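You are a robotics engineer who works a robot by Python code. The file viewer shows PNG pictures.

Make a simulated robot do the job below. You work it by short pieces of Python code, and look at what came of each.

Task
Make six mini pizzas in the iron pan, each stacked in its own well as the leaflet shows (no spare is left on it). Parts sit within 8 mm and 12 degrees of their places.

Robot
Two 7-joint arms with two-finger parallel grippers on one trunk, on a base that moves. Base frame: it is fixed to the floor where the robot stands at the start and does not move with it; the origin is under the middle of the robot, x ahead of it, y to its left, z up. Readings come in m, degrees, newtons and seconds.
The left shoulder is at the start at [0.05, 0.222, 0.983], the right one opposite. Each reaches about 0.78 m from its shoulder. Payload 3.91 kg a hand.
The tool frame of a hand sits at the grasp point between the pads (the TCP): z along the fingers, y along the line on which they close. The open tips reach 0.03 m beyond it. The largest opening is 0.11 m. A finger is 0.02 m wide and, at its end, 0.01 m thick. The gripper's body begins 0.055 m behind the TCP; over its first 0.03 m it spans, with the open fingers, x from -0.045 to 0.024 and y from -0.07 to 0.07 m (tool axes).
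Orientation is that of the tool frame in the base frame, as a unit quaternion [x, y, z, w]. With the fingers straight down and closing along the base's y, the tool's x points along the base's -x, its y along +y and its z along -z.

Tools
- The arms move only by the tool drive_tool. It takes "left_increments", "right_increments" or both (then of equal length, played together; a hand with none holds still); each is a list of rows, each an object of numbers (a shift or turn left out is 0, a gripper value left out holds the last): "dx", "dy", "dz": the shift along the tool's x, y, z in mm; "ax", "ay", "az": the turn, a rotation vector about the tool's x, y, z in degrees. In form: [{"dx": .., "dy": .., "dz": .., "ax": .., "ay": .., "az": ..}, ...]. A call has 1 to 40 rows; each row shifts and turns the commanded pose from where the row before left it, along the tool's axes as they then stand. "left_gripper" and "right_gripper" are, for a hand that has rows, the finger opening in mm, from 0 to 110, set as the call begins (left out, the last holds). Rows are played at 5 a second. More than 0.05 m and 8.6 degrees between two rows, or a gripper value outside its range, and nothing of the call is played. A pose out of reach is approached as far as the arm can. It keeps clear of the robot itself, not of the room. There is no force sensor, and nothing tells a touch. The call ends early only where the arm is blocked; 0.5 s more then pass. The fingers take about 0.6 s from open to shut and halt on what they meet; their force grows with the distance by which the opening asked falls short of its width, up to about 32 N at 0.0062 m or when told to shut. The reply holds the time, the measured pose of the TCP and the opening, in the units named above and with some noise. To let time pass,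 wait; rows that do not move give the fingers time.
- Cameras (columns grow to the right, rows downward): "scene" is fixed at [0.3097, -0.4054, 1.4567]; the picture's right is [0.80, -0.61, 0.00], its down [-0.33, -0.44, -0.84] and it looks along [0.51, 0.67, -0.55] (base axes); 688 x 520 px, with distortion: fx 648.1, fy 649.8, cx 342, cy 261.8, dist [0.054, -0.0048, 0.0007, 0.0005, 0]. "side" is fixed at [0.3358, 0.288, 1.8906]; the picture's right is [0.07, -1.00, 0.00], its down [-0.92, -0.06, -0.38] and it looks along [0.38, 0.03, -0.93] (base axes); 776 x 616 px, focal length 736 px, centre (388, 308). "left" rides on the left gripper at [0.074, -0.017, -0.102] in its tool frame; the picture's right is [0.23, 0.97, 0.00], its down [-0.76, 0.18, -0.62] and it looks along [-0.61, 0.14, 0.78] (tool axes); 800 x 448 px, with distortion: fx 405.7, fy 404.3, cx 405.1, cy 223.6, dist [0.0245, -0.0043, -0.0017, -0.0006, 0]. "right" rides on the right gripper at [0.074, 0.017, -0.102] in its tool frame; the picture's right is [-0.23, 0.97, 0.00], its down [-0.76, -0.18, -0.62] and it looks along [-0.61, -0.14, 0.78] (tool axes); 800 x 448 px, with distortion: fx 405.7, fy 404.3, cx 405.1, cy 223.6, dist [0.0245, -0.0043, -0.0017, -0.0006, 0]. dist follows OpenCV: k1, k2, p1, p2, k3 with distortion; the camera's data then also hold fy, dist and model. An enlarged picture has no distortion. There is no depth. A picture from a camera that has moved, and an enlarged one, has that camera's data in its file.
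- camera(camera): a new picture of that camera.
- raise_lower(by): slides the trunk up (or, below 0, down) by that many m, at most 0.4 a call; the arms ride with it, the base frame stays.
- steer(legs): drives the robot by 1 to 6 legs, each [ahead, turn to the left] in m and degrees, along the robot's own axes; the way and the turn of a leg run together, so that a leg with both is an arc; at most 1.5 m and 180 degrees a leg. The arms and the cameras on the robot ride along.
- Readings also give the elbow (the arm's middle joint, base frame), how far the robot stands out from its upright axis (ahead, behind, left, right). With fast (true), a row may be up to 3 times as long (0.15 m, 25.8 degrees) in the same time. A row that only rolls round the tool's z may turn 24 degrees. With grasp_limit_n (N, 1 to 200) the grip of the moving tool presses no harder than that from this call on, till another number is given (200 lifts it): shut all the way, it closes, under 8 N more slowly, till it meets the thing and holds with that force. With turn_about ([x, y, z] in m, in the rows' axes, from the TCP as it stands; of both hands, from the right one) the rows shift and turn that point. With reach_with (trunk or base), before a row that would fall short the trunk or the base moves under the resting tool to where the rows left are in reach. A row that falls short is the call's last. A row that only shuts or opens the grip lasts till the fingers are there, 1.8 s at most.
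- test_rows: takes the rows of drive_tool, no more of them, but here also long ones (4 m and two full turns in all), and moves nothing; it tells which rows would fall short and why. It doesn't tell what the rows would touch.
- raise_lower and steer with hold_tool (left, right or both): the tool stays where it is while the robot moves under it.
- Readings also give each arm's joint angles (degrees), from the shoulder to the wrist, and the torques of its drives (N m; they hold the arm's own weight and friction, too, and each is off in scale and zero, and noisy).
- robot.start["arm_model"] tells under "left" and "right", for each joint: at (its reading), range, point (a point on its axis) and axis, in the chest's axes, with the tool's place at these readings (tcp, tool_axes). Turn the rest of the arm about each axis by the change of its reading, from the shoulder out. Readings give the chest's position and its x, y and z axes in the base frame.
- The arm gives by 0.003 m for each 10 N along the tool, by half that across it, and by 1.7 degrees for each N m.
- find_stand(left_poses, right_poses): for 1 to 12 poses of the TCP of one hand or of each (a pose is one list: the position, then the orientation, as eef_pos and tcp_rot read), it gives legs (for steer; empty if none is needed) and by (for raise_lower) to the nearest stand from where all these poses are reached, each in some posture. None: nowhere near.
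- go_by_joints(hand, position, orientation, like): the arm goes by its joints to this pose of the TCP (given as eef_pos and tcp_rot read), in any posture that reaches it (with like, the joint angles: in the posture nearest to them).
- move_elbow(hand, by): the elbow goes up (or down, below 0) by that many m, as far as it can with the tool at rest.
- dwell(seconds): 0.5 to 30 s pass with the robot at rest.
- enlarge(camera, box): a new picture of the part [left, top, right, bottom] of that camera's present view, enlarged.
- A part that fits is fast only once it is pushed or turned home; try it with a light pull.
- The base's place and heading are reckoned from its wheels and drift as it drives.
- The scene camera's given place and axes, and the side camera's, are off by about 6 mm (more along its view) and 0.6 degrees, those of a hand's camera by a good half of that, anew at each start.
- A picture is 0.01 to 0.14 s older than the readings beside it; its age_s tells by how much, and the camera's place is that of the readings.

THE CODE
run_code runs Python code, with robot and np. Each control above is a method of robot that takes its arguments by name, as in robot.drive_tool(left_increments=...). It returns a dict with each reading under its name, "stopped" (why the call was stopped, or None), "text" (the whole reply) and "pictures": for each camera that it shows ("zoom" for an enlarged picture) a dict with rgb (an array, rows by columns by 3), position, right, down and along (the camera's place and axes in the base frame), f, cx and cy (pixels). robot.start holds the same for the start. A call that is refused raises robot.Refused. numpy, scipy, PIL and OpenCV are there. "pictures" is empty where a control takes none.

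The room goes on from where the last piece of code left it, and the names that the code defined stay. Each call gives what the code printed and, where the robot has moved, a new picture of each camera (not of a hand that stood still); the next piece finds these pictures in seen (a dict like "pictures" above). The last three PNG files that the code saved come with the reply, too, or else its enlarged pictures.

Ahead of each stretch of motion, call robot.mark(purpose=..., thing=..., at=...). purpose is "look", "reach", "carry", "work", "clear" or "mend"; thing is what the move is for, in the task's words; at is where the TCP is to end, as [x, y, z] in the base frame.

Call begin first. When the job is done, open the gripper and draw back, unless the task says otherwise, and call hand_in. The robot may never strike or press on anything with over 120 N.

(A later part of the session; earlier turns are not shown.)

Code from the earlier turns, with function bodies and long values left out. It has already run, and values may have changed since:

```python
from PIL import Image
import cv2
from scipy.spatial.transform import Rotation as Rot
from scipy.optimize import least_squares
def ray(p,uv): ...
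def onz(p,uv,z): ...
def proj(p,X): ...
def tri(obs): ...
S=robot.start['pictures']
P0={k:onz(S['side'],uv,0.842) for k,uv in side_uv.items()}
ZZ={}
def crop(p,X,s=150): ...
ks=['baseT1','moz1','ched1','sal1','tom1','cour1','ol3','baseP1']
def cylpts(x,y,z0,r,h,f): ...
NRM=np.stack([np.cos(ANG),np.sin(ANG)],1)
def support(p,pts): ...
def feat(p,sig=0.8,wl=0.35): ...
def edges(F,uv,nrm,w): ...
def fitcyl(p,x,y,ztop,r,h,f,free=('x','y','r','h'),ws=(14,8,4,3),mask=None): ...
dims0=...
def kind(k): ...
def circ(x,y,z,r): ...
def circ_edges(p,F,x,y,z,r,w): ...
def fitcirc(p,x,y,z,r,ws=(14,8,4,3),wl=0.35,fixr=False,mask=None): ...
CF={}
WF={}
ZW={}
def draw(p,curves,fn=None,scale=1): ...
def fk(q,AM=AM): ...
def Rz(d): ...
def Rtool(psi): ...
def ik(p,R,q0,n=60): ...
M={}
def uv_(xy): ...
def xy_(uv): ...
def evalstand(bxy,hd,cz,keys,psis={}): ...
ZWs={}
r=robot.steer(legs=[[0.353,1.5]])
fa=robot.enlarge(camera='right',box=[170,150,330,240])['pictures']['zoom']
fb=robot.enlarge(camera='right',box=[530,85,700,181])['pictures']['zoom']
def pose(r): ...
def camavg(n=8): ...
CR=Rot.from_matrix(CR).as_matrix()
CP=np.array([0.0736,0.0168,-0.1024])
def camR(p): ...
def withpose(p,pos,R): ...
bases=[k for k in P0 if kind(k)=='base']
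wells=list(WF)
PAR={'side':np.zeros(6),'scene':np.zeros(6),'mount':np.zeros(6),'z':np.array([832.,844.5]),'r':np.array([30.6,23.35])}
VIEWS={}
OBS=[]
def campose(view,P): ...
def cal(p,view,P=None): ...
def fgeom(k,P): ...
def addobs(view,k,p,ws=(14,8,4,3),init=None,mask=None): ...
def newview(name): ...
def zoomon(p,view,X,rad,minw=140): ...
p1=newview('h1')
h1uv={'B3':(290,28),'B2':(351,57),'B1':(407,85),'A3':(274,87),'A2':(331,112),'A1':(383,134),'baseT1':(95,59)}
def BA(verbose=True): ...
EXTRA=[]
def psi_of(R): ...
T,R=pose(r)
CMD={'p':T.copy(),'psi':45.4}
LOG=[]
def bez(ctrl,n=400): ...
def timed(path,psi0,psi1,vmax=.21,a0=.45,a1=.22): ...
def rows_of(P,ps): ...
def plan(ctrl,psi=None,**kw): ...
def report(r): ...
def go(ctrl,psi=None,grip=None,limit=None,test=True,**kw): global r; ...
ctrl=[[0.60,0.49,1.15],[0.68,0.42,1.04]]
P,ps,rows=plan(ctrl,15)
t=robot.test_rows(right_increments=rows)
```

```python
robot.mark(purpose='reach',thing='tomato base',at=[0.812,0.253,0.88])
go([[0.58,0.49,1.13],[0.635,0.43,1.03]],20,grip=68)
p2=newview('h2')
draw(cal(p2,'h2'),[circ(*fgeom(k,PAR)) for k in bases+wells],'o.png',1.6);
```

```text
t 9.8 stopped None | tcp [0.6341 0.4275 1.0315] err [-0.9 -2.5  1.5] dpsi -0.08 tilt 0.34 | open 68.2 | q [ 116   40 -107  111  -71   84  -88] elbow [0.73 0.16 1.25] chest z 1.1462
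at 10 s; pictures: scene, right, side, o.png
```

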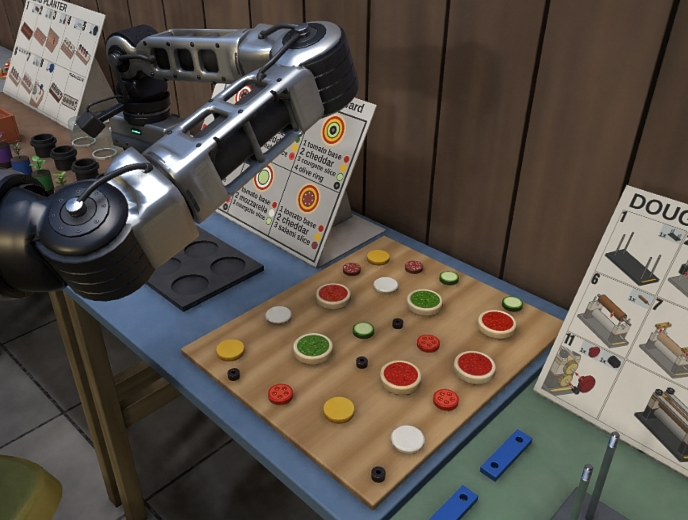

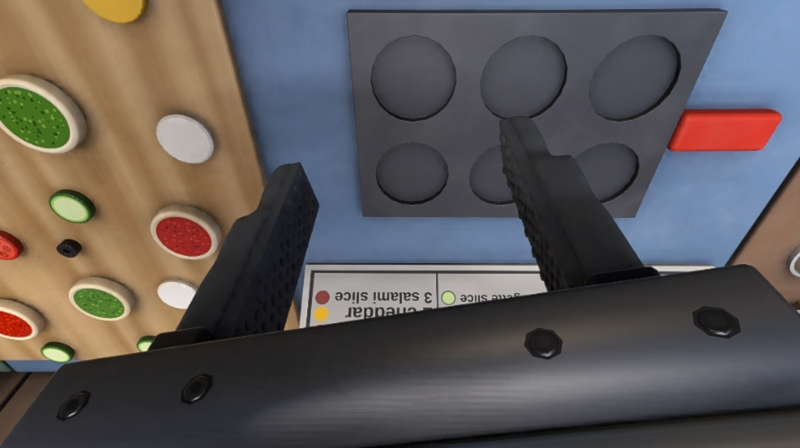

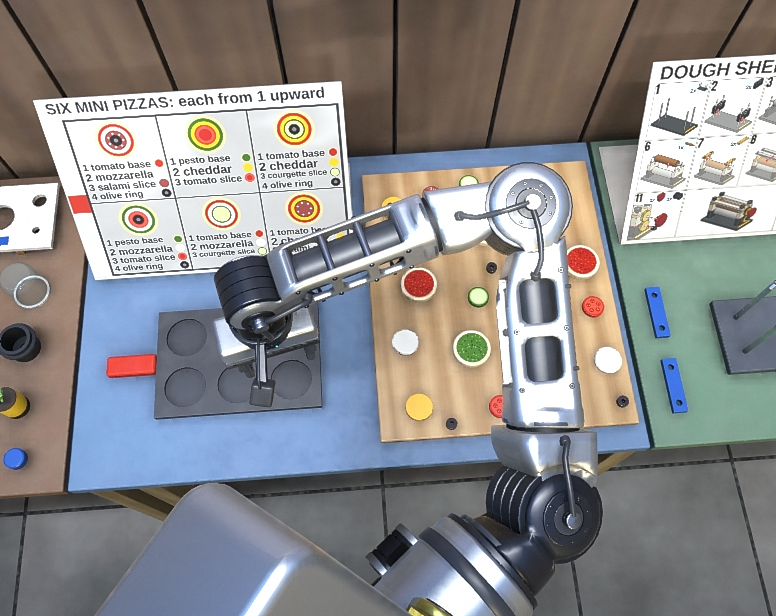

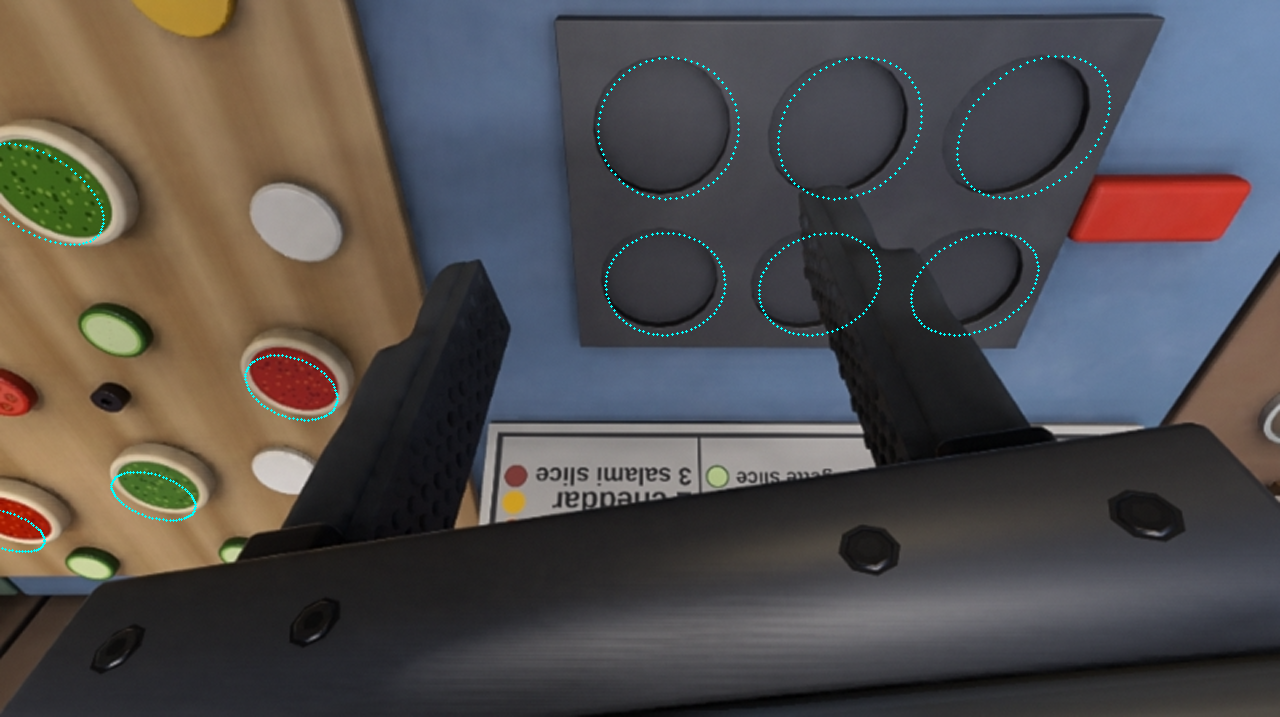

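```python
h2uv={'B3':(413,77),'B2':(523,77),'B1':(635,77),'A3':(412,173),'baseT1':(185,237),'baseP2':(99,303),'baseP1':(34,116)}
ZH2={}
for k,uv in h2uv.items():
    X=onz(cal(p2,'h2'),uv,fgeom(k,PAR)[2]); z=zoomon(p2,'h2',X,0.031); ZH2[k]=z
    mk=(lambda e:(e[:,0]>8)&(e[:,0]<792)&(e[:,1]>8)&(e[:,1]<440))
    rr0=PAR['r'].copy(); PAR['r']=rr0*0.95
    print(k,addobs('h2',k,z,init=X[:2],ws=(12,8,4,3),mask=mk)); PAR['r']=rr0
BA()
fa2=robot.enlarge(camera='right',box=[230,145,370,224])['pictures']['zoom']
fb2=robot.enlarge(camera='right',box=[460,105,600,184])['pictures']['zoom']
for p,fn in((fa2,'fa.png'),(fb2,'fb.png')):
    Image.fromarray(cv2.resize((255*(p['rgb']/255.)**0.6).astype(np.uint8),None,fx=1.5,fy=1.5,interpolation=cv2.INTER_CUBIC)).save(fn)
draw(cal(p2,'h2'),[circ(*fgeom(k,PAR)) for k in bases+wells],'o.png',1.6);
```

```text
B3 (array([-0.8, -2.9]), np.float64(58.1), 0.27, 72)
B2 (array([-0.4, -5.2]), np.float64(58.1), 0.49, 69)
B1 (array([ 0. , -7.3]), np.float64(58.1), 0.47, 72)
A3 (array([-3.1, -3.3]), np.float64(58.1), 0.28, 71)
baseT1 (array([-6.5,  2.9]), np.float64(44.2), 0.23, 72)
baseP2 (array([-10.4,   6.5]), np.float64(44.2), 0.24, 72)
baseP1 (array([-3.4,  5.8]), np.float64(44.1), 0.24, 61)
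side    [  4.1  -14.47  14.37   0.1   -0.22  -1.54] +- [3.5  3.11 3.78 0.11 0.17 0.3 ]
scene   [-20.06 -21.53  13.    -0.09  -0.14  -1.78] +- [4.67 3.43 3.42 0.07 0.04 0.3 ]
mount   [-0.06  0.58  2.22  0.07  0.05  0.01] +- [1.95 2.02 2.72 0.1  0.12 0.28]
z       [833.8  849.02] +- [3.14 3.11]
r       [31.   23.68] +- [0.13 0.12]
baseT1  [820.05 246.9 ] +- [2.64 2.61]
baseT4  [971.3  32. ] +- [3.49 3.32]
A1      [720.18 603.55] +- [2.62 2.6 ]
B3      [659.26 435.6 ] +- [2.2  2.24]
v_h1    [-0.03 -0.03 -0.21  0.02  0.04 -0.03] +- [0.48 0.48 0.51 0.09 0.09 0.08]
v_h2    [ 0.04  0.03  0.12 -0.05 -0.03  0.03] +- [0.48 0.48 0.5  0.08 0.09 0.08]
rms 0.3 worst []
at 10 s; pictures: fa.png, fb.png, o.png
```

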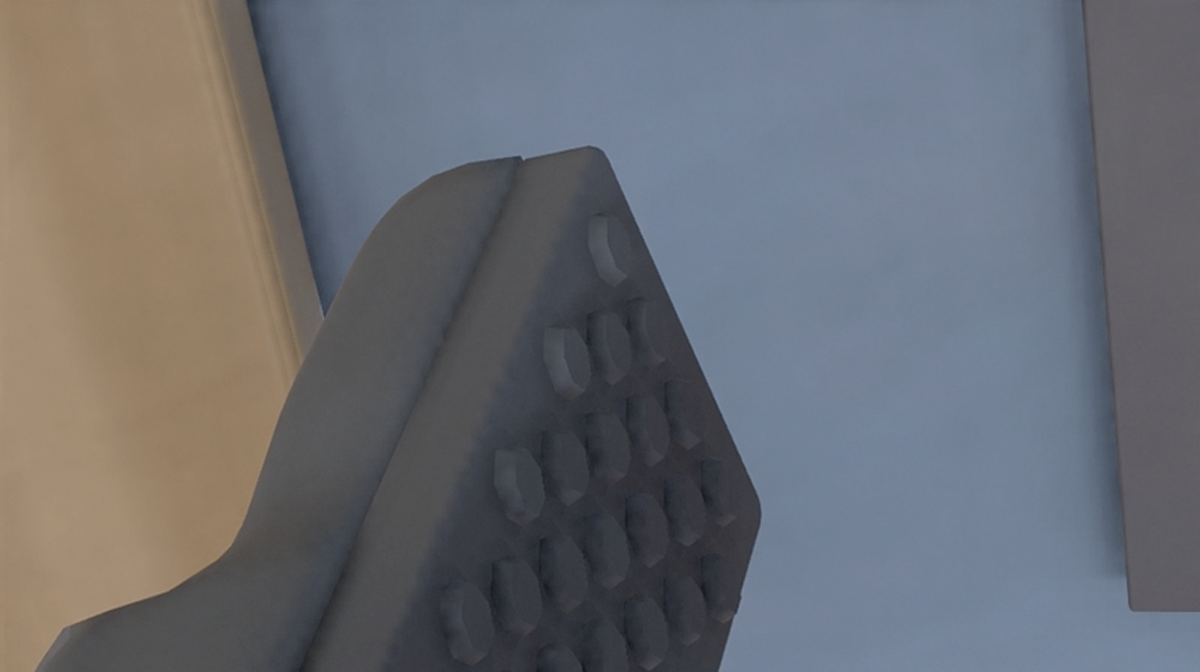

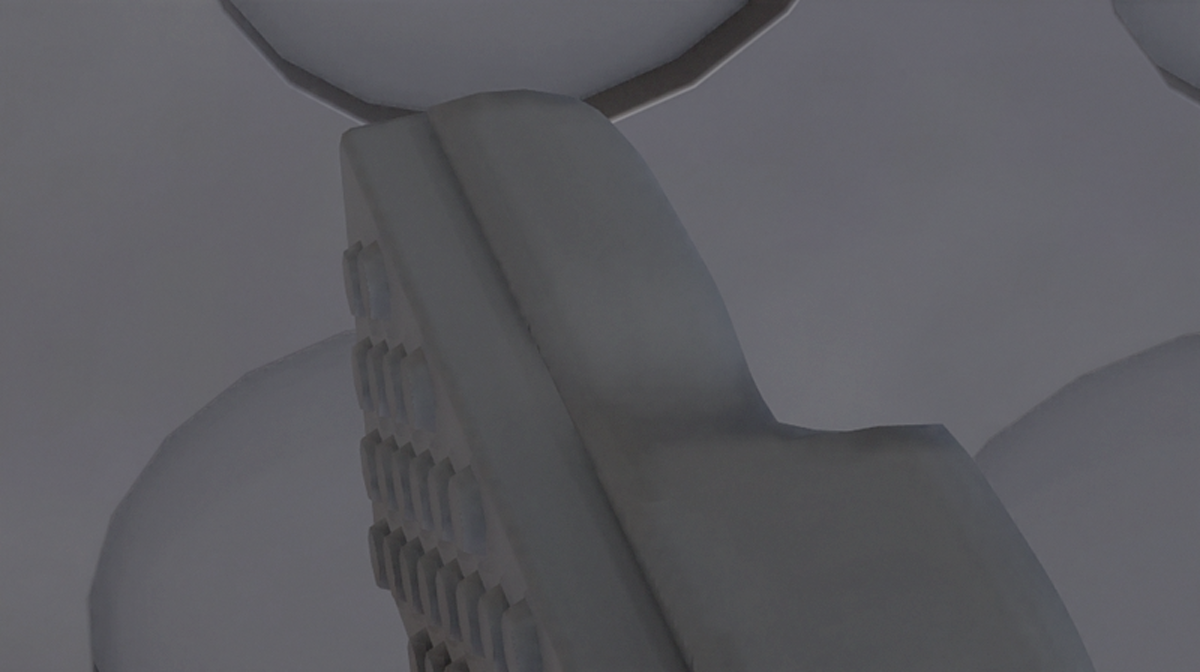

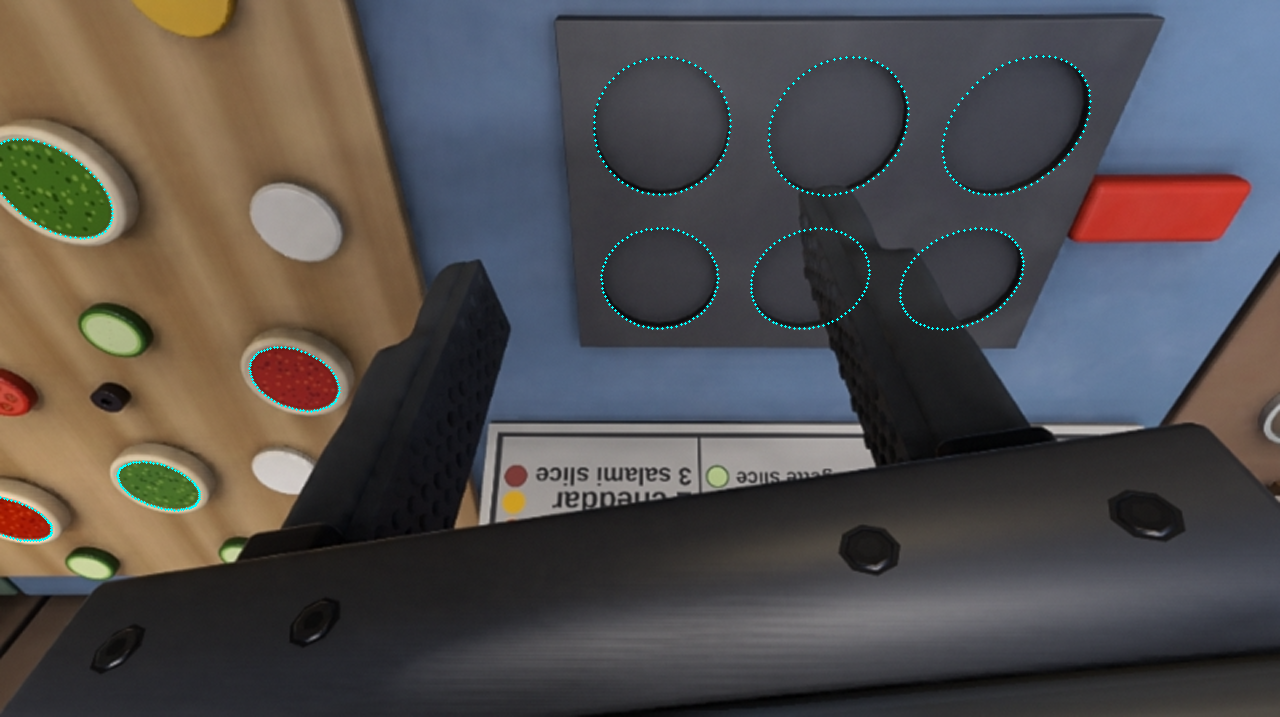

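```python
TIPOBS=[(fa,109.9,1,-1,(566,172)),(fa,109.9,-1,-1,(738,480)),(fb,109.9,1,1,(254,149)),(fb,109.9,-1,1,(249,527)),
        (fa2,68.1,1,-1,(603,144)),(fa2,68.1,-1,-1,(764,508)),(fb2,68.1,1,1,(339,130))]
PAR['tip']=np.array([20.,0.5,30.])
def toolcam(p,P):
    m=P['mount']; return withpose(p,CP+m[:3]/1e3,Rot.from_rotvec(m[3:],degrees=True).as_matrix()@CR)
def tipres(P):
    w,d,zt=P['tip'];out=[]
    for p,o,sx,sy,uv in TIPOBS:
        q=toolcam(p,P); X=np.array([sx*w/2,sy*(o/2+d),zt])/1e3
        out.append((proj(q,X)[0]-((np.array(uv)+.5)/1.5-.5))*405/p['f']/0.4)
    return np.r_[np.concatenate(out),(w-20)/1.5,(d-.4)/.3,(zt-30)/1.0]
EXTRA=[tipres]
BA(); print(tipres(PAR).round(1))
```

```text
side    [  5.52 -14.6   11.98   0.08  -0.23  -1.27] +- [3.06 2.41 2.65 0.11 0.16 0.13]
scene   [-15.33 -23.43  10.24  -0.11  -0.13  -1.51] +- [2.56 2.97 2.27 0.07 0.04 0.14]
mount   [-1.5   0.89  5.83  0.13  0.07 -0.26] +- [0.41 0.3  1.13 0.09 0.11 0.1 ]
z       [829.68 844.97] +- [1.76 1.73]
r       [31.04 23.72] +- [0.12 0.11]
baseT1  [822.57 248.54] +- [1.25 0.97]
baseT4  [975.13  33.98] +- [1.87 1.71]
A1      [720.82 605.27] +- [1.05 0.78]
B3      [660.61 436.8 ] +- [0.79 0.56]
v_h1    [-0.07 -0.12 -0.17  0.01  0.05 -0.05] +- [0.47 0.47 0.5  0.08 0.08 0.08]
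v_h2    [ 0.07  0.13  0.1  -0.01 -0.03  0.03] +- [0.47 0.47 0.5  0.08 0.08 0.08]
tip     [19.63  0.79 29.67] +- [0.2  0.21 0.99]
rms 0.5 worst []
[-0.1 -0.8 -0.1  1.1  0.1  1.  -0.1 -4.  -0.2 -1.   0.7  1.2 -0.3  0.6 -0.2  1.3 -0.3]
at 10 s; pictures: none, as the robot has not moved
```

```python
def fitcylN(ps,q,f,free,ws=(6,4,3),wl=.35):
    Fs=[feat(p,wl=wl) for p in ps]; q=dict(q)
    def pts(q): return cylpts(q['x'],q['y'],q['ztop']-q['h'],q['r'],q['h'],f)
    for w in ws:
        ds=[]
        for p,F in zip(ps,Fs):
            uv,_=support(p,pts(q)); e,g=edges(F,uv,NRM,w); ds.append((e*NRM).sum(1))
        def res(v):
            qq=dict(q);qq.update(dict(zip(free,v/1000))); P_=pts(qq)
            return np.concatenate([support(p,P_)[1]-d for p,d in zip(ps,ds)])
        s=least_squares(res,np.array([q[k] for k in free])*1000,loss='cauchy',f_scale=max(0.5,w/5))
        q.update(dict(zip(free,s.x/1000)))
    return q,float(np.median(abs(s.fun)))
dims={'base':(0.0285,0.0125,0.003),'moz':(0.0208,0.007,0.0025),'ched':(0.0202,0.008,0.001),'sal':(0.0158,0.008,0.001),'tom':(0.0169,0.0075,0.001),'cour':(0.0162,0.0078,0.001),'ol':(0.0083,0.0088,0.0003)}
ZB=0.8325
def sidepos(k,zt):
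    # centre of the top face as first fitted in the side picture, carried into the present frame
    kd=kind(k); z0=0.8325+dims0[kd][1] if k not in CF else CF[k][0][0][2]
    uv=proj(ZZ[k]['side'],np.r_[M[k],z0])[0]; return onz(cal(ZZ[k]['side'],'side'),uv,zt)
Q={}
for k in P0:
    r_,h,f=dims[kind(k)]; X=sidepos(k,ZB+h)
    ps=[cal(ZZ[k]['side'],'side'),cal(ZZ[k]['scene'],'scene')]
    q,e=fitcylN(ps,dict(x=X[0],y=X[1],ztop=ZB+h,r=r_,h=h),f,('x','y','ztop','r','h'),ws=(5,4,3) if kind(k) not in('base','cour') else (3,3,2))
    Q[k]=q
    print(k.ljust(7),np.round([q['x']*1e3,q['y']*1e3,q['r']*2e3,q['h']*1e3,q['ztop']*1e3,(q['ztop']-q['h'])*1e3,e],1),'init d',((np.array([q['x'],q['y']])-X[:2])*1e3).round(1))
t=[]
for k in ks:
    q=Q[k];p=cal(ZZ[k]['scene'],'scene');im=p['rgb'].copy()
    for u,v in support(p,cylpts(q['x'],q['y'],q['ztop']-q['h'],q['r'],q['h'],dims[kind(k)][2]))[0]: cv2.circle(im,(int(round(u)),int(round(v))),0,(0,255,255),-1)
    pp=dict(p);pp['rgb']=im;t.append(crop(pp,[q['x'],q['y'],q['ztop']-.003]))
Image.fromarray(np.vstack([np.hstack(t[:4]),np.hstack(t[4:])])).resize((1600,800)).save('m.png')
draw(cal(ZWs['B2'],'scene'),[circ(*fgeom(k,PAR)) for k in wells]+[circ(*(np.array(fgeom(k,PAR))-[0,0,.006,0])) for k in wells],'w.png',2);
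```

```text
baseT1  [822.5 248.6  57.8  13.3 845.7 832.4   0.2] init d [-0.   0.1]
baseT2  [778.4  40.5  57.6  13.7 845.9 832.2   0.2] init d [-0.1  0. ]
baseT3  [874.3  -9.7  57.9  13.3 845.6 832.3   0.2] init d [-0.  0.]
baseT4  [975.1  34.   57.9  13.2 845.6 832.4   0.2] init d [0. 0.]
baseP1  [719.3 164.7  57.8  13.6 845.7 832.2   0.2] init d [-0.   0.1]
baseP2  [927.8 143.1  57.8  13.3 845.7 832.4   0.2] init d [-0.1  0. ]
moz1    [726.7 265.9  41.7   7.4 838.6 831.2   0.5] init d [-0.  0.]
moz2    [712.1 -43.3  41.6   4.2 838.9 834.7   0.2] init d [-0.3  0.2]
moz3    [914.3 221.2  41.5   4.  838.9 834.8   0.3] init d [-0.4  0.1]
ched1   [625.  241.7  40.6   8.2 839.2 831.    0.3] init d [0.3 0. ]
ched2   [675.4  48.6  40.6   5.4 839.3 833.9   0.3] init d [-0.7  0.1]
ched3   [961.7 294.5  40.5   8.4 839.1 830.7   0.3] init d [1.1 0.1]
sal1    [900.1 294.9  31.7   8.  838.7 830.7   0.2] init d [1.1 0.1]
sal2    [990.  231.9  31.7   7.8 838.7 830.8   0.2] init d [ 1.3 -0.1]
tom1    [631.5 120.8  33.8   7.5 838.8 831.3   0.2] init d [-0.4  0.1]
tom2    [799.2 -25.9  33.8   7.6 838.8 831.2   0.2] init d [ 0.6 -0.4]
tom3    [863.3  70.6  33.8   7.6 838.8 831.2   0.2] init d [ 0.7 -0.3]
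cour1   [807.3 154.   32.7   7.9 838.8 830.9   0.2] init d [ 0.5 -0.1]
cour2   [1013.6  170.2   32.7    7.8  838.7  830.8    0.2] init d [1.7 0.5]
cour3   [1039.3   55.5   32.6    8.   839.1  831.2    0.2] init d [ 1.  -1.1]
ol1     [601.9 193.3  16.8   8.8 839.8 831.    0.2] init d [-0.7  0.1]
ol2     [647.7 -60.7  16.8   9.  839.8 830.8   0.2] init d [ 0.4 -0.4]
ol3     [758.1  99.7  16.8   8.8 839.8 831.    0.2] init d [ 0.6 -0.2]
ol4     [859.3 132.8  16.7   8.8 839.9 831.    0.2] init d [ 0.6 -0.2]
at 10 s; pictures: m.png, w.png
```

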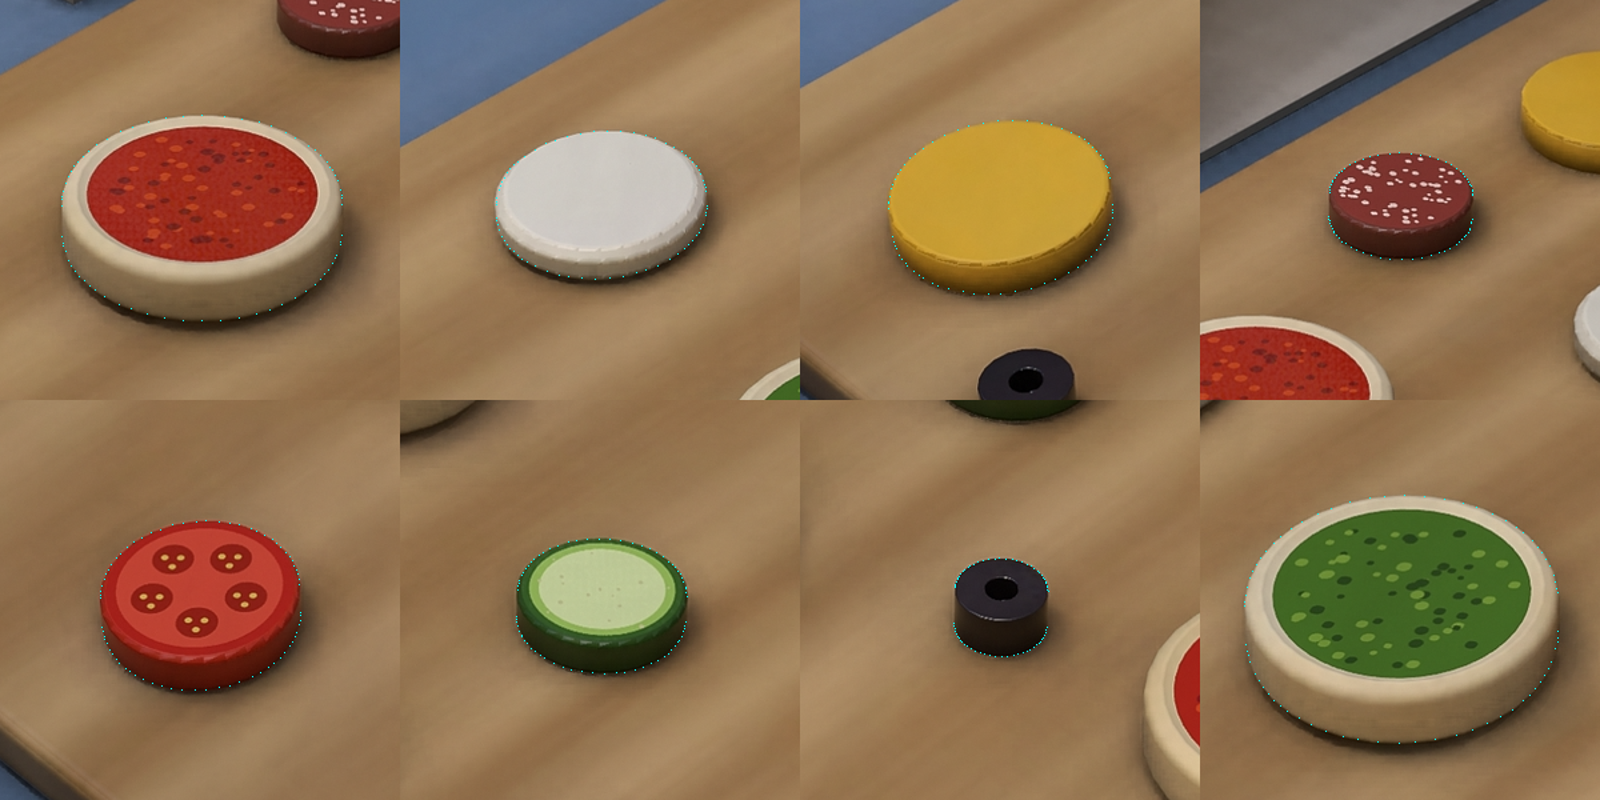

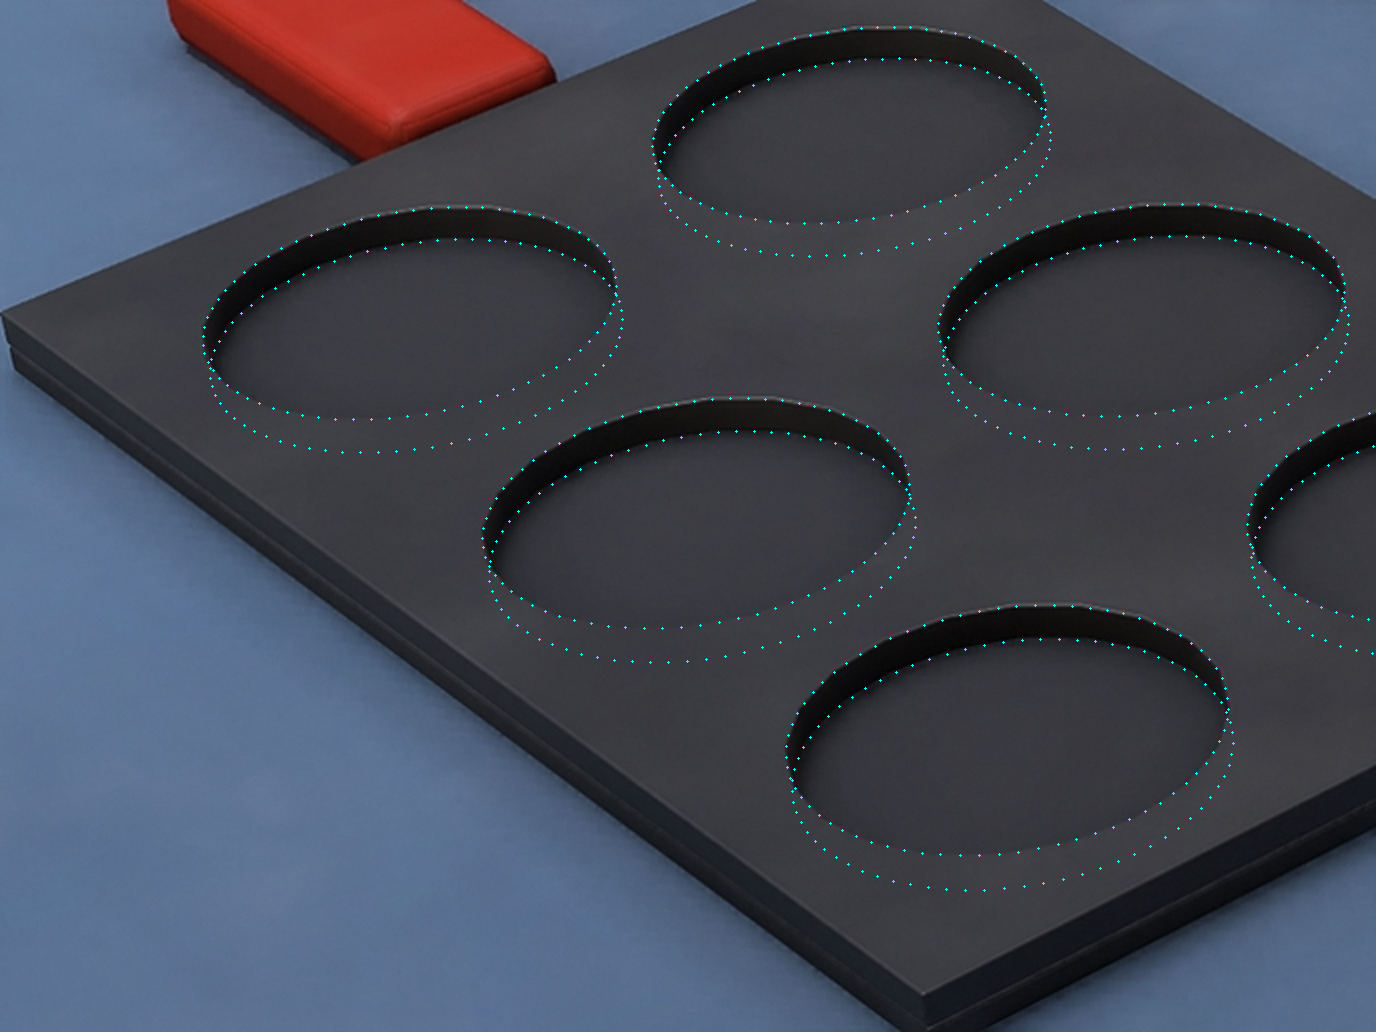

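```python
def campose_tool(p):
    Rt=camR(p)@CR.T; return np.array(p['position'])-Rt@CP,Rt
for v,rr in (('h2',r),):
    Tc,Rc=campose_tool(p2);T,R=pose(rr); print(Tc.round(4),T,np.degrees(Rot.from_matrix(Rc@Rtool(20).T).as_rotvec()).round(2),np.degrees(Rot.from_matrix(R@Rtool(20).T).as_rotvec()).round(2))
Tc,Rc=campose_tool(p1);print(Tc.round(4),np.degrees(Rot.from_matrix(Rc@Rtool(45.4).T).as_rotvec()).round(2))
CMD['e']=np.zeros(3)   # small turn of the commanded pose away from upright, base axes, rad
def rows_of(P,ps):
    rows=[];n=len(P)-1
    Rs=[Rot.from_rotvec(CMD['e']*(1-i/n)).as_matrix()@Rtool(ps[i]) for i in range(n+1)]
    for i in range(1,n+1):
        d=Rs[i-1].T@(P[i]-P[i-1])*1e3; a=Rot.from_matrix(Rs[i-1].T@Rs[i]).as_rotvec(degrees=True)
        rows.append(dict(zip(('dx','dy','dz','ax','ay','az'),[round(float(x),3) for x in np.r_[d,a]])))
    return rows
def measured(r):
    T,R=pose(r)
    if r.get('pictures') and 'right' in r['pictures']:
        Tc,Rc=campose_tool(r['pictures']['right']); T=(T+Tc)/2; R=Rot.from_matrix([R,Rc]).mean().as_matrix()
    return T,R
def sync(r,g=0.5,ga=0.4):
    T,R=measured(r); e=Rot.from_matrix(R@Rtool(CMD['psi']).T).as_rotvec()
    CMD['p']=CMD['p']+g*(T-CMD['p']); CMD['e']=CMD['e']+ga*(e-CMD['e'])
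def report(r):
    T,R=measured(r); e=Rot.from_matrix(R@Rtool(CMD['psi']).T).as_rotvec(degrees=True)
    print('t %.1f'%r['time_s'],'stop',r['stopped'],'| tcp',(T*1e3).round(1),'err',((T-CMD['p'])*1e3).round(1),'rot',e.round(2),'| open %.1f'%(r['right_gripper_width']*1e3),'| q',np.round(r['right_joint angles']).astype(int),'elbow',np.round(r['right_elbow'],2),'chest',r['chest position'][2])
    LOG.append((CMD['p'].copy(),CMD['psi'],T,R))
def go(ctrl,psi=None,grip=None,limit=None,g=0.5,**kw):
    global r
    P,ps,rows=plan(ctrl,psi,**kw)
    if len(rows)>6:
        t=robot.test_rows(right_increments=rows)
        if 'every row is in reach' not in t['text']: print(t['text']); raise RuntimeError('not in reach')
    a={'right_increments':rows}
    if grip is not None:a['right_gripper']=grip
    if limit is not None:a['grasp_limit_n']=limit
    r=robot.drive_tool(**a); CMD['p']=P[-1].copy();CMD['psi']=float(ps[-1]);CMD['e']=np.zeros(3); report(r)
    if r['stopped']: print(r['text']); raise RuntimeError('stopped')
    sync(r,g)
    return r
print(r['pictures'].keys())
sync(r,0.9,0.8); print(CMD)
TIP=0.0297; PSI=7.0
X=PAR['baseT1']/1e3
go([[0.72,0.35,0.99],[X[0],X[1],0.95],[X[0],X[1],0.900]],PSI)
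p3=newview('h3')
draw(cal(p3,'h3'),[circ(*fgeom(k,PAR)) for k in bases+wells],'o.png',1.6);
```

```text
[0.6329 0.4268 1.031 ] [0.6341 0.4275 1.0315] [-0.06  0.28 -0.1 ] [-0.06  0.34 -0.08]
[0.5422 0.5293 1.2768] [-0.19  0.16  0.03]
dict_keys([])
{'p': array([0.63419, 0.42775, 1.03135]), 'psi': 20.0, 'e': array([-0.00083344,  0.0047267 , -0.00107466])}
t 12.5 stop None | tcp [822.7 249.9 899.4] err [ 0.1  1.4 -0.6] rot [ 0.25 -0.33 -0.  ] | open 68.2 | q [ 107   75 -120  102  -89   75 -116] elbow [ 0.71 -0.01  1.16] chest 1.1455
at 12 s; pictures: scene, right, side, o.png
```

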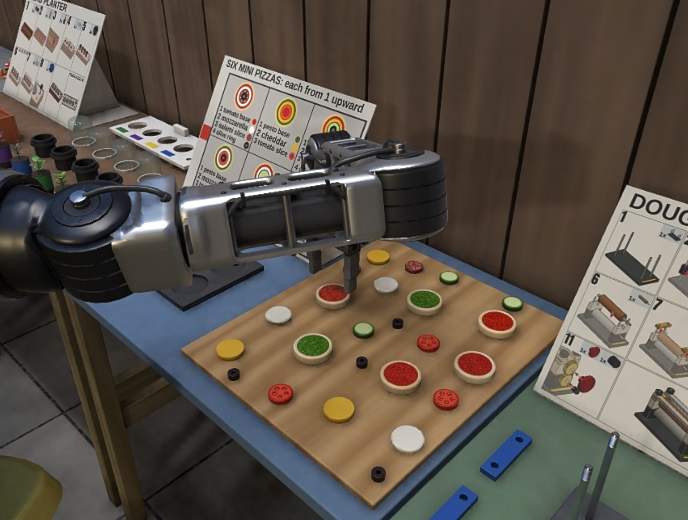

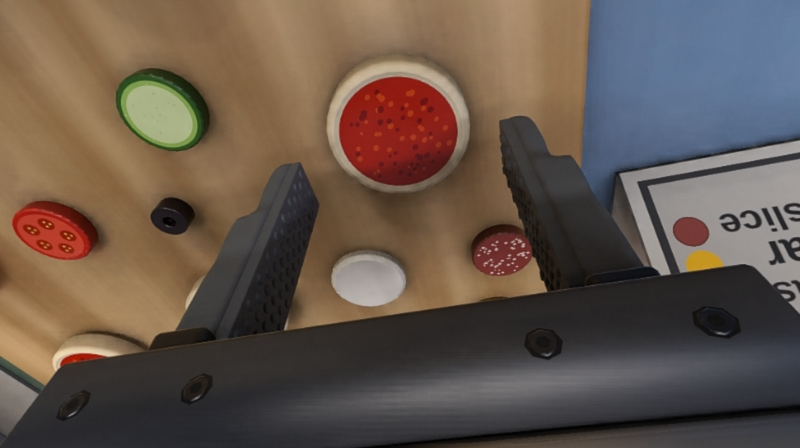

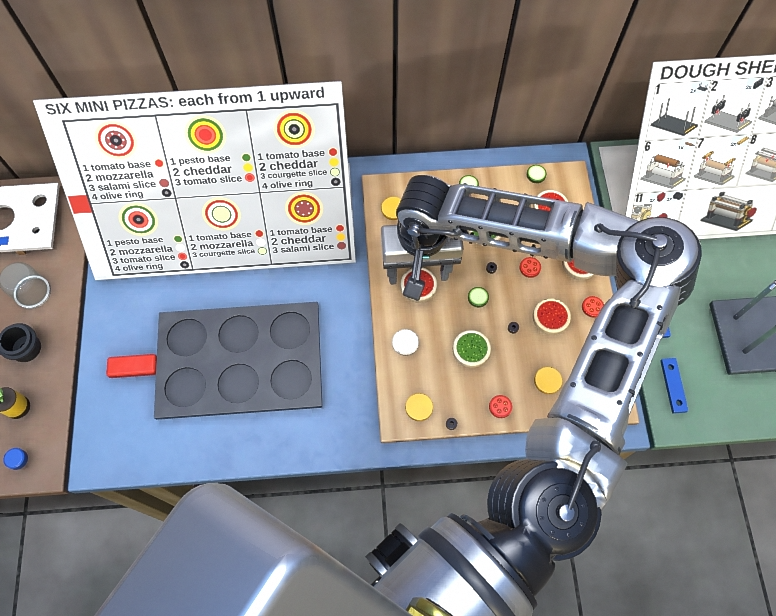

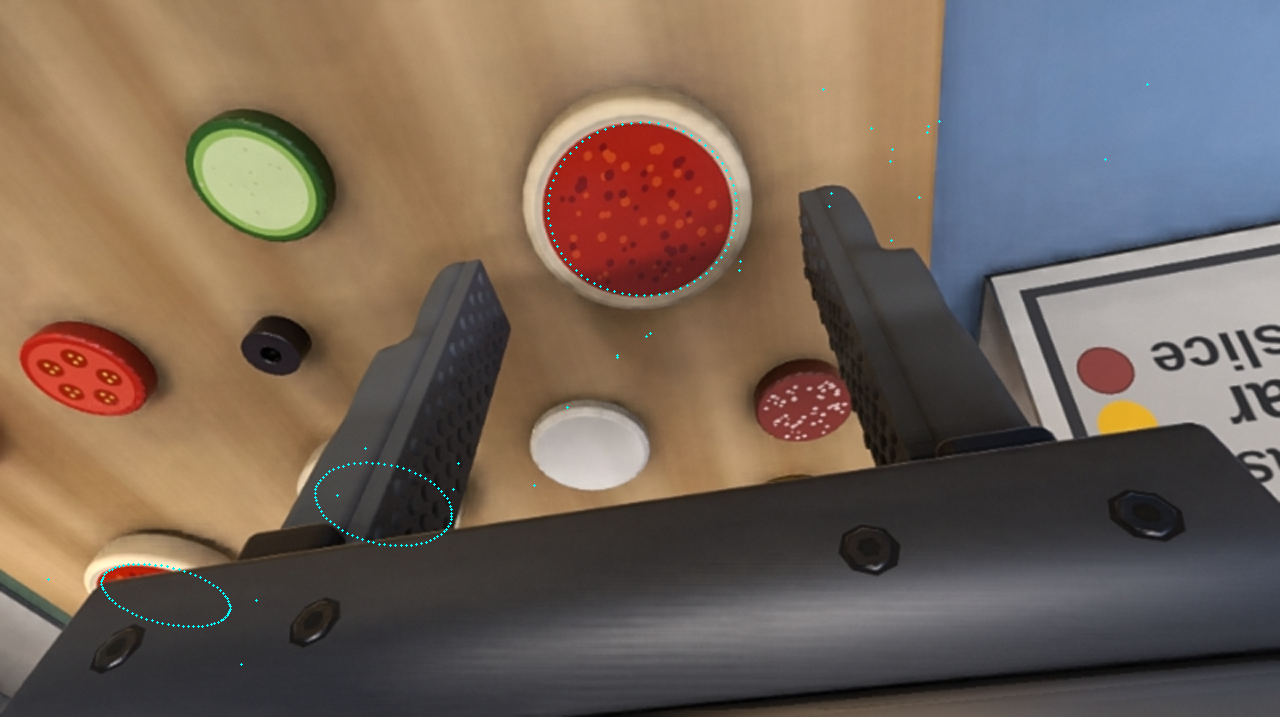

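```python
z=zoomon(p3,'h3',np.array(fgeom('baseT1',PAR)[:3]),0.031)
print(addobs('h3','baseT1',z))
BA()
def refitQ(keys=None,verbose=False):
    for k in keys or P0:
        r_,h,f=dims[kind(k)]
        ps=[cal(ZZ[k]['side'],'side'),cal(ZZ[k]['scene'],'scene')]
        zt=PAR['z'][1]/1e3-0.014+HH[kind(k)]
        X=onz(ps[0],SUV[k],zt); Q[k]=dict(x=X[0],y=X[1],ztop=zt,r=RR[kind(k)],h=HH[kind(k)])
HH={'base':.014,'moz':.0078,'ched':.008,'sal':.0078,'tom':.0078,'cour':.0078,'ol':.0088}
RR={'base':.0289,'moz':.0208,'ched':.0203,'sal':.01585,'tom':.0169,'cour':.01635,'ol':.0084}
# top-face centres in the side enlargements, from the last joint outline fit (made with the previous calibration)
Pold={'side':np.array([5.52,-14.6,11.98,0.08,-0.23,-1.27])}
SUV={k:proj(cal(ZZ[k]['side'],'side',Pold),[Q[k]['x'],Q[k]['y'],Q[k]['ztop']])[0] for k in Q}
for k in bases: SUV[k]=proj(cal(ZZ[k]['side'],'side'),fgeom(k,PAR)[:3])[0]
refitQ()
def handfit(k,p,view,free=('x','y'),q0=None,ws=(12,8,4,3)):
    q0=q0 or Q[k]; z=zoomon(p,view,[q0['x'],q0['y'],q0['ztop']],q0['r']+.004)
    q,e=fitcylN([cal(z,view)],q0,dims[kind(k)][2],free,ws=ws); return q,e,z
for k in ('baseT1','cour1','ol4','tom3','moz3'):
    q,e,z=handfit(k,p3,'h3'); print(k,np.round([Q[k]['x']*1e3,Q[k]['y']*1e3],1),np.round([(q['x']-Q[k]['x'])*1e3,(q['y']-Q[k]['y'])*1e3,e],2))
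print('tcp fitted',(campose_tool(p3)[0]*1e3+PAR['v_h3'][:3]).round(1),'reading',r['right_eef_pos'],CMD)
zs=robot.enlarge(camera='scene',box=[275,228,390,315])['pictures']['zoom']
T,R=campose_tool(p3); T=T+PAR['v_h3'][:3]/1e3
loc=np.array([[x,s*y,z] for s in(-1,1) for x in(-.0098,.0098) for y in(.0349,) for z in np.linspace(0,TIP,12)])
draw(cal(zs,'scene'),[T+loc@R.T],'f.png',1.8);
```

```text
(array([ 0.2, -1.2]), np.float64(47.8), 0.22, 72)
side    [  4.48 -14.08  12.58   0.04  -0.27  -1.35] +- [2.93 2.36 2.08 0.1  0.16 0.11]
scene   [-16.93 -23.97  11.3   -0.13  -0.14  -1.6 ] +- [2.16 1.98 1.94 0.06 0.04 0.13]
mount   [-1.51  1.07  5.82  0.17  0.08 -0.21] +- [0.41 0.27 1.13 0.08 0.11 0.08]
z       [829.67 845.03] +- [1.48 1.47]
r       [31.06 23.77] +- [0.09 0.09]
baseT1  [822.58 247.71] +- [0.76 0.49]
baseT4  [975.1   32.73] +- [1.16 0.97]
A1      [721.16 604.79] +- [0.81 0.64]
B3      [660.7  436.33] +- [0.58 0.44]
v_h1    [-0.11 -0.12 -0.1   0.    0.05 -0.07] +- [0.47 0.47 0.47 0.08 0.08 0.07]
v_h2    [ 0.1  -0.18  0.22 -0.01 -0.03  0.01] +- [0.38 0.39 0.43 0.08 0.08 0.07]
tip     [19.61  0.81 29.7 ] +- [0.19 0.21 0.99]
v_h3    [ 0.01  0.32 -0.19  0.01  0.    0.  ] +- [0.44 0.46 0.46 0.1  0.1  0.1 ]
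rms 0.51 worst []
baseT1 [822.6 247.7] [ 0.13 -0.21  1.04]
cour1 [807.2 153. ] [-0.12 -0.3   0.51]
ol4 [859.3 131.7] [ 0.16 -0.3   0.73]
tom3 [863.2  69.4] [ 0.17 -0.53  0.77]
moz3 [914.5 220.2] [ 0.3  -0.2   0.88]
tcp fitted [822.1 249.4 899.2] reading [0.8227, 0.2499, 0.8994] {'p': array([0.82263534, 0.24921828, 0.8997    ]), 'psi': 7.0, 'e': array([ 0.00174376, -0.00229815, -0.00003218])}
at 12 s; pictures: f.png
```

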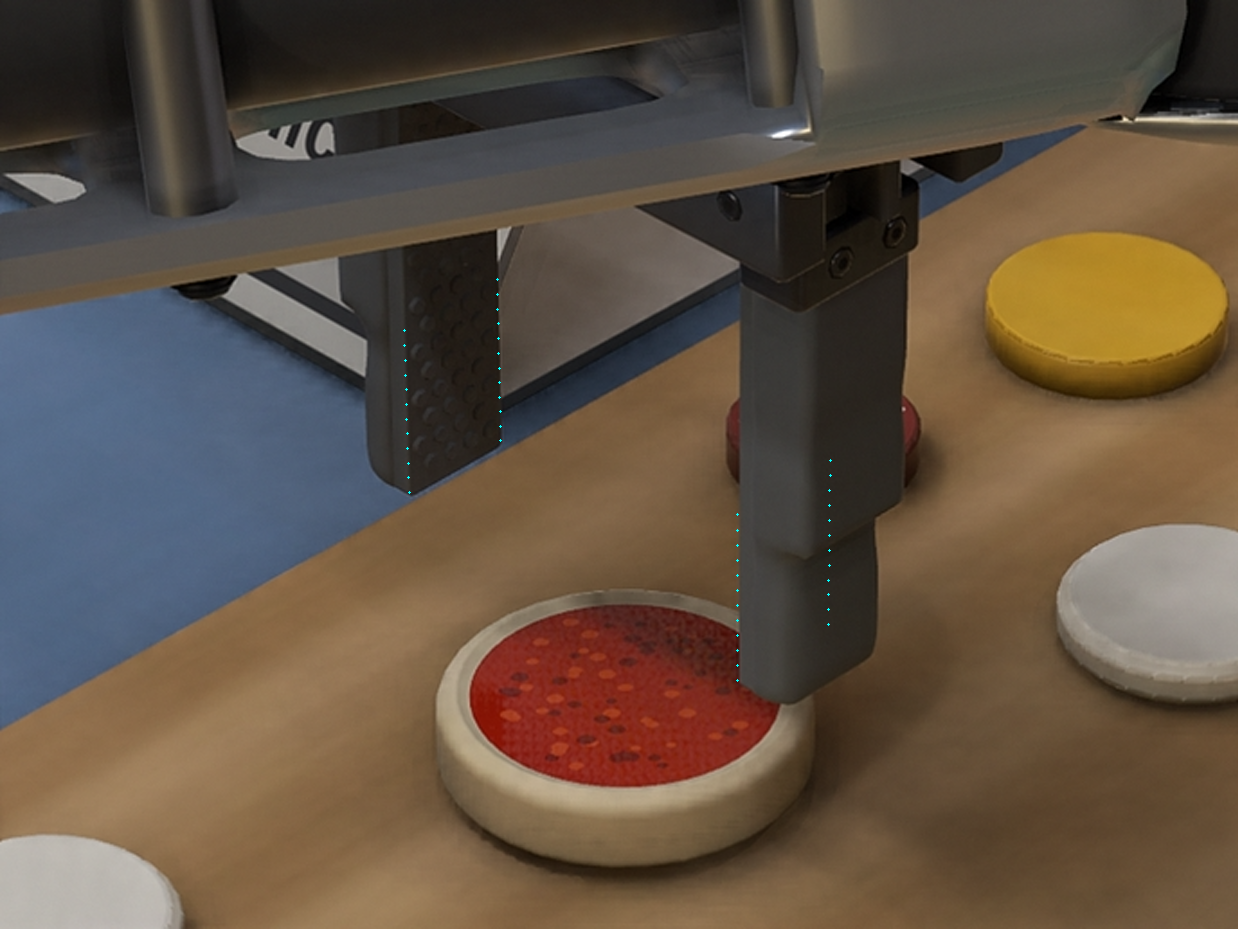

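```python
ZBOARD=PAR['z'][1]/1e3-0.014; ZPAN=PAR['z'][0]/1e3; ZFLOOR=ZPAN-0.006
def xyof(k): return PAR[k]/1e3 if k in PAR else np.array([Q[k]['x'],Q[k]['y']])
for k,psi in (('A1',7),('cour2',-3),('sal2',0),('ched3',7),('baseT4',-12),('ched1',7),('ched2',7),('ol2',0),('moz2',0)):
    X=xyof(k); P,ps,rows=plan([[X[0],X[1],0.93],[X[0],X[1],0.862]],psi)
    print(k,robot.test_rows(right_increments=rows)['text'])
def grip(w,limit=None):
    global r
    a={'right_increments':[{}],'right_gripper':w}
    if limit: a['grasp_limit_n']=limit
    r=robot.drive_tool(**a); report(r); return r['right_gripper_width']*1e3
CMD['e']*=0.5
X=xyof('baseT1')
robot.mark(purpose='reach',thing='tomato base',at=[X[0],X[1],round(ZBOARD+.0065+TIP,4)])
go([[X[0],X[1],0.885],[X[0],X[1],ZBOARD+.0065+TIP]],g=0.3)
grip(0,10)
```

```text
A1 every row is in reach
cour2 every row is in reach
sal2 every row is in reach
ched3 every row is in reach
baseT4 every row is in reach
ched1 every row is in reach
ched2 every row is in reach
ol2 every row is in reach
moz2 every row is in reach
t 13.6 stop None | tcp [823.8 249.2 868.6] err [1.2 1.5 1.4] rot [ 0.14 -0.45 -0.  ] | open 68.2 | q [ 102   74 -122  101  -91   70 -116] elbow [ 0.72 -0.    1.15] chest 1.1455
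t 14.7 stop None | tcp [823.8 249.1 868.4] err [0.9 0.9 0.8] rot [ 0.01 -0.11 -0.  ] | open 56.9 | q [ 102   74 -122  100  -90   70 -116] elbow [ 0.72 -0.    1.16] chest 1.1455
at 15 s; pictures: scene, right, side
```

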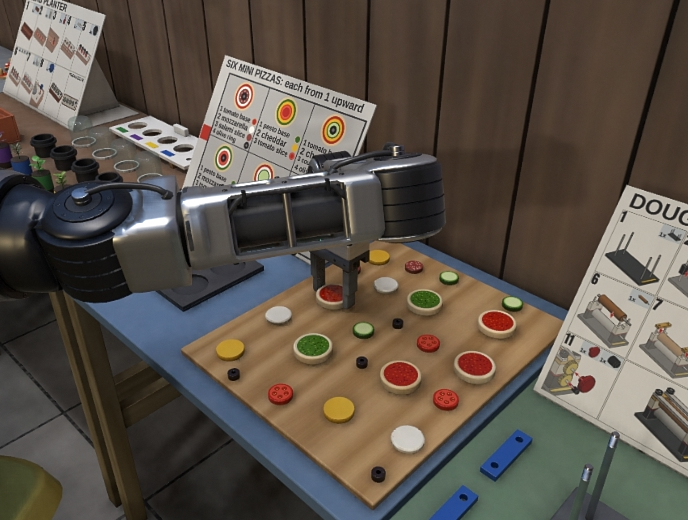

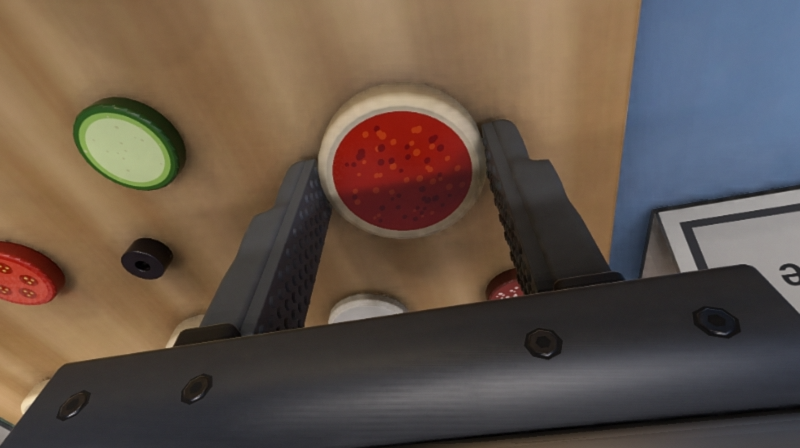

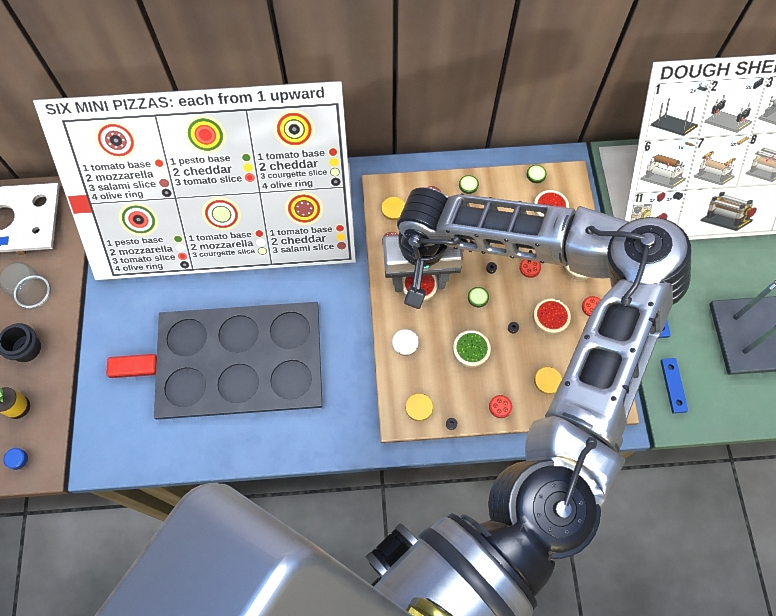

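```python
FL=np.diag([-1.,1,-1])   # a frame at the TCP with z up, x forward
def upcam(p):
    q=toolcam(p,PAR); return withpose(p,FL@q['position'],FL@camR(q))
def inhand(kd,gap,show=None):
    # place of the held part's centre from the TCP: forward, left, and the height of its underside
    z=robot.enlarge(camera='right',box=[250,70,570,250])['pictures']['zoom'] if kd in('base',) else robot.enlarge(camera='right',box=[290,95,530,230])['pictures']['zoom']
    q=upcam(z); zt=-TIP-gap+HH[kd]
    if kd=='base':
        c,rr,e=fitcirc(q,0,0,zt,PAR['r'][1]/1e3,ws=(16,8,4,3))
        o=q['position']; c=o+(c-o)*(PAR['r'][1]/1e3/rr); out=np.array([c[0],c[1],c[2]-HH[kd]])
        if show: draw(q,[circ(*c,PAR['r'][1]/1e3)],show,1.4)
    else:
        f,e=fitcylN([q],dict(x=0,y=0,ztop=zt,r=RR[kd],h=HH[kd]),dims[kd][2],('x','y'),ws=(18,10,5,3))
        out=np.array([f['x'],f['y'],f['ztop']-f['h']])
        if show:
            im=z['rgb'].copy()
            for u,v in support(q,cylpts(f['x'],f['y'],f['ztop']-f['h'],f['r'],f['h'],dims[kd][2]))[0]: cv2.circle(im,(int(round(u)),int(round(v))),1,(0,255,255),-1)
            Image.fromarray(im).save(show)
    print('in hand',(out*1e3).round(1),'fit',round(e,2)); return out
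ih=inhand('base',0.0075)
Cs,Cc=cal(S['side'],'side'),cal(S['scene'],'scene')
LTR=tri([(Cs,(341.3,82.3)),(Cc,(377,104))])[0];LTL=tri([(Cs,(33.5,98)),(Cc,(227,54))])[0];LBR=tri([(Cs,(355.3,262.3)),(Cc,(316.5,267))])[0]
print(LTR.round(4),LTL.round(4),LBR.round(4))
W=xyof('A1'); off=(Rz(PSI)@ih)[:2]
tgt=np.r_[W-off,ZPAN+0.008-ih[2]]
robot.mark(purpose='carry',thing='tomato base',at=np.r_[W-off,ZFLOOR-ih[2]+.0007].round(4).tolist())
p0=CMD['p'].copy()
go([p0+[0,0,.07],p0+[-.03,.04,.07],tgt+[0,-.04,.06],tgt+[0,0,.06],tgt],g=0.3)
p4=newview('h4'); ih2=inhand('base',0.0075,'ih.png')
draw(cal(p4,'h4'),[circ(*fgeom(k,PAR)) for k in wells],'o.png',1.6);
```

```text
in hand [ -0.1  -0.1 -36.2] fit 0.24
[1.0133 0.3689 1.0855] [0.9671 0.7868 1.0854] [0.8658 0.3516 0.8234]
t 17.8 stop None | tcp [721.5 604.8 872.1] err [ 0.3 -0.1 -1.8] rot [-0.11 -0.12 -0.  ] | open 56.8 | q [  88    5 -110   43  -76   75 -105] elbow [0.66 0.33 1.13] chest 1.146
in hand [ -0.1  -0.1 -36.2] fit 0.22
at 18 s; pictures: scene, right, side, ih.png, o.png
```

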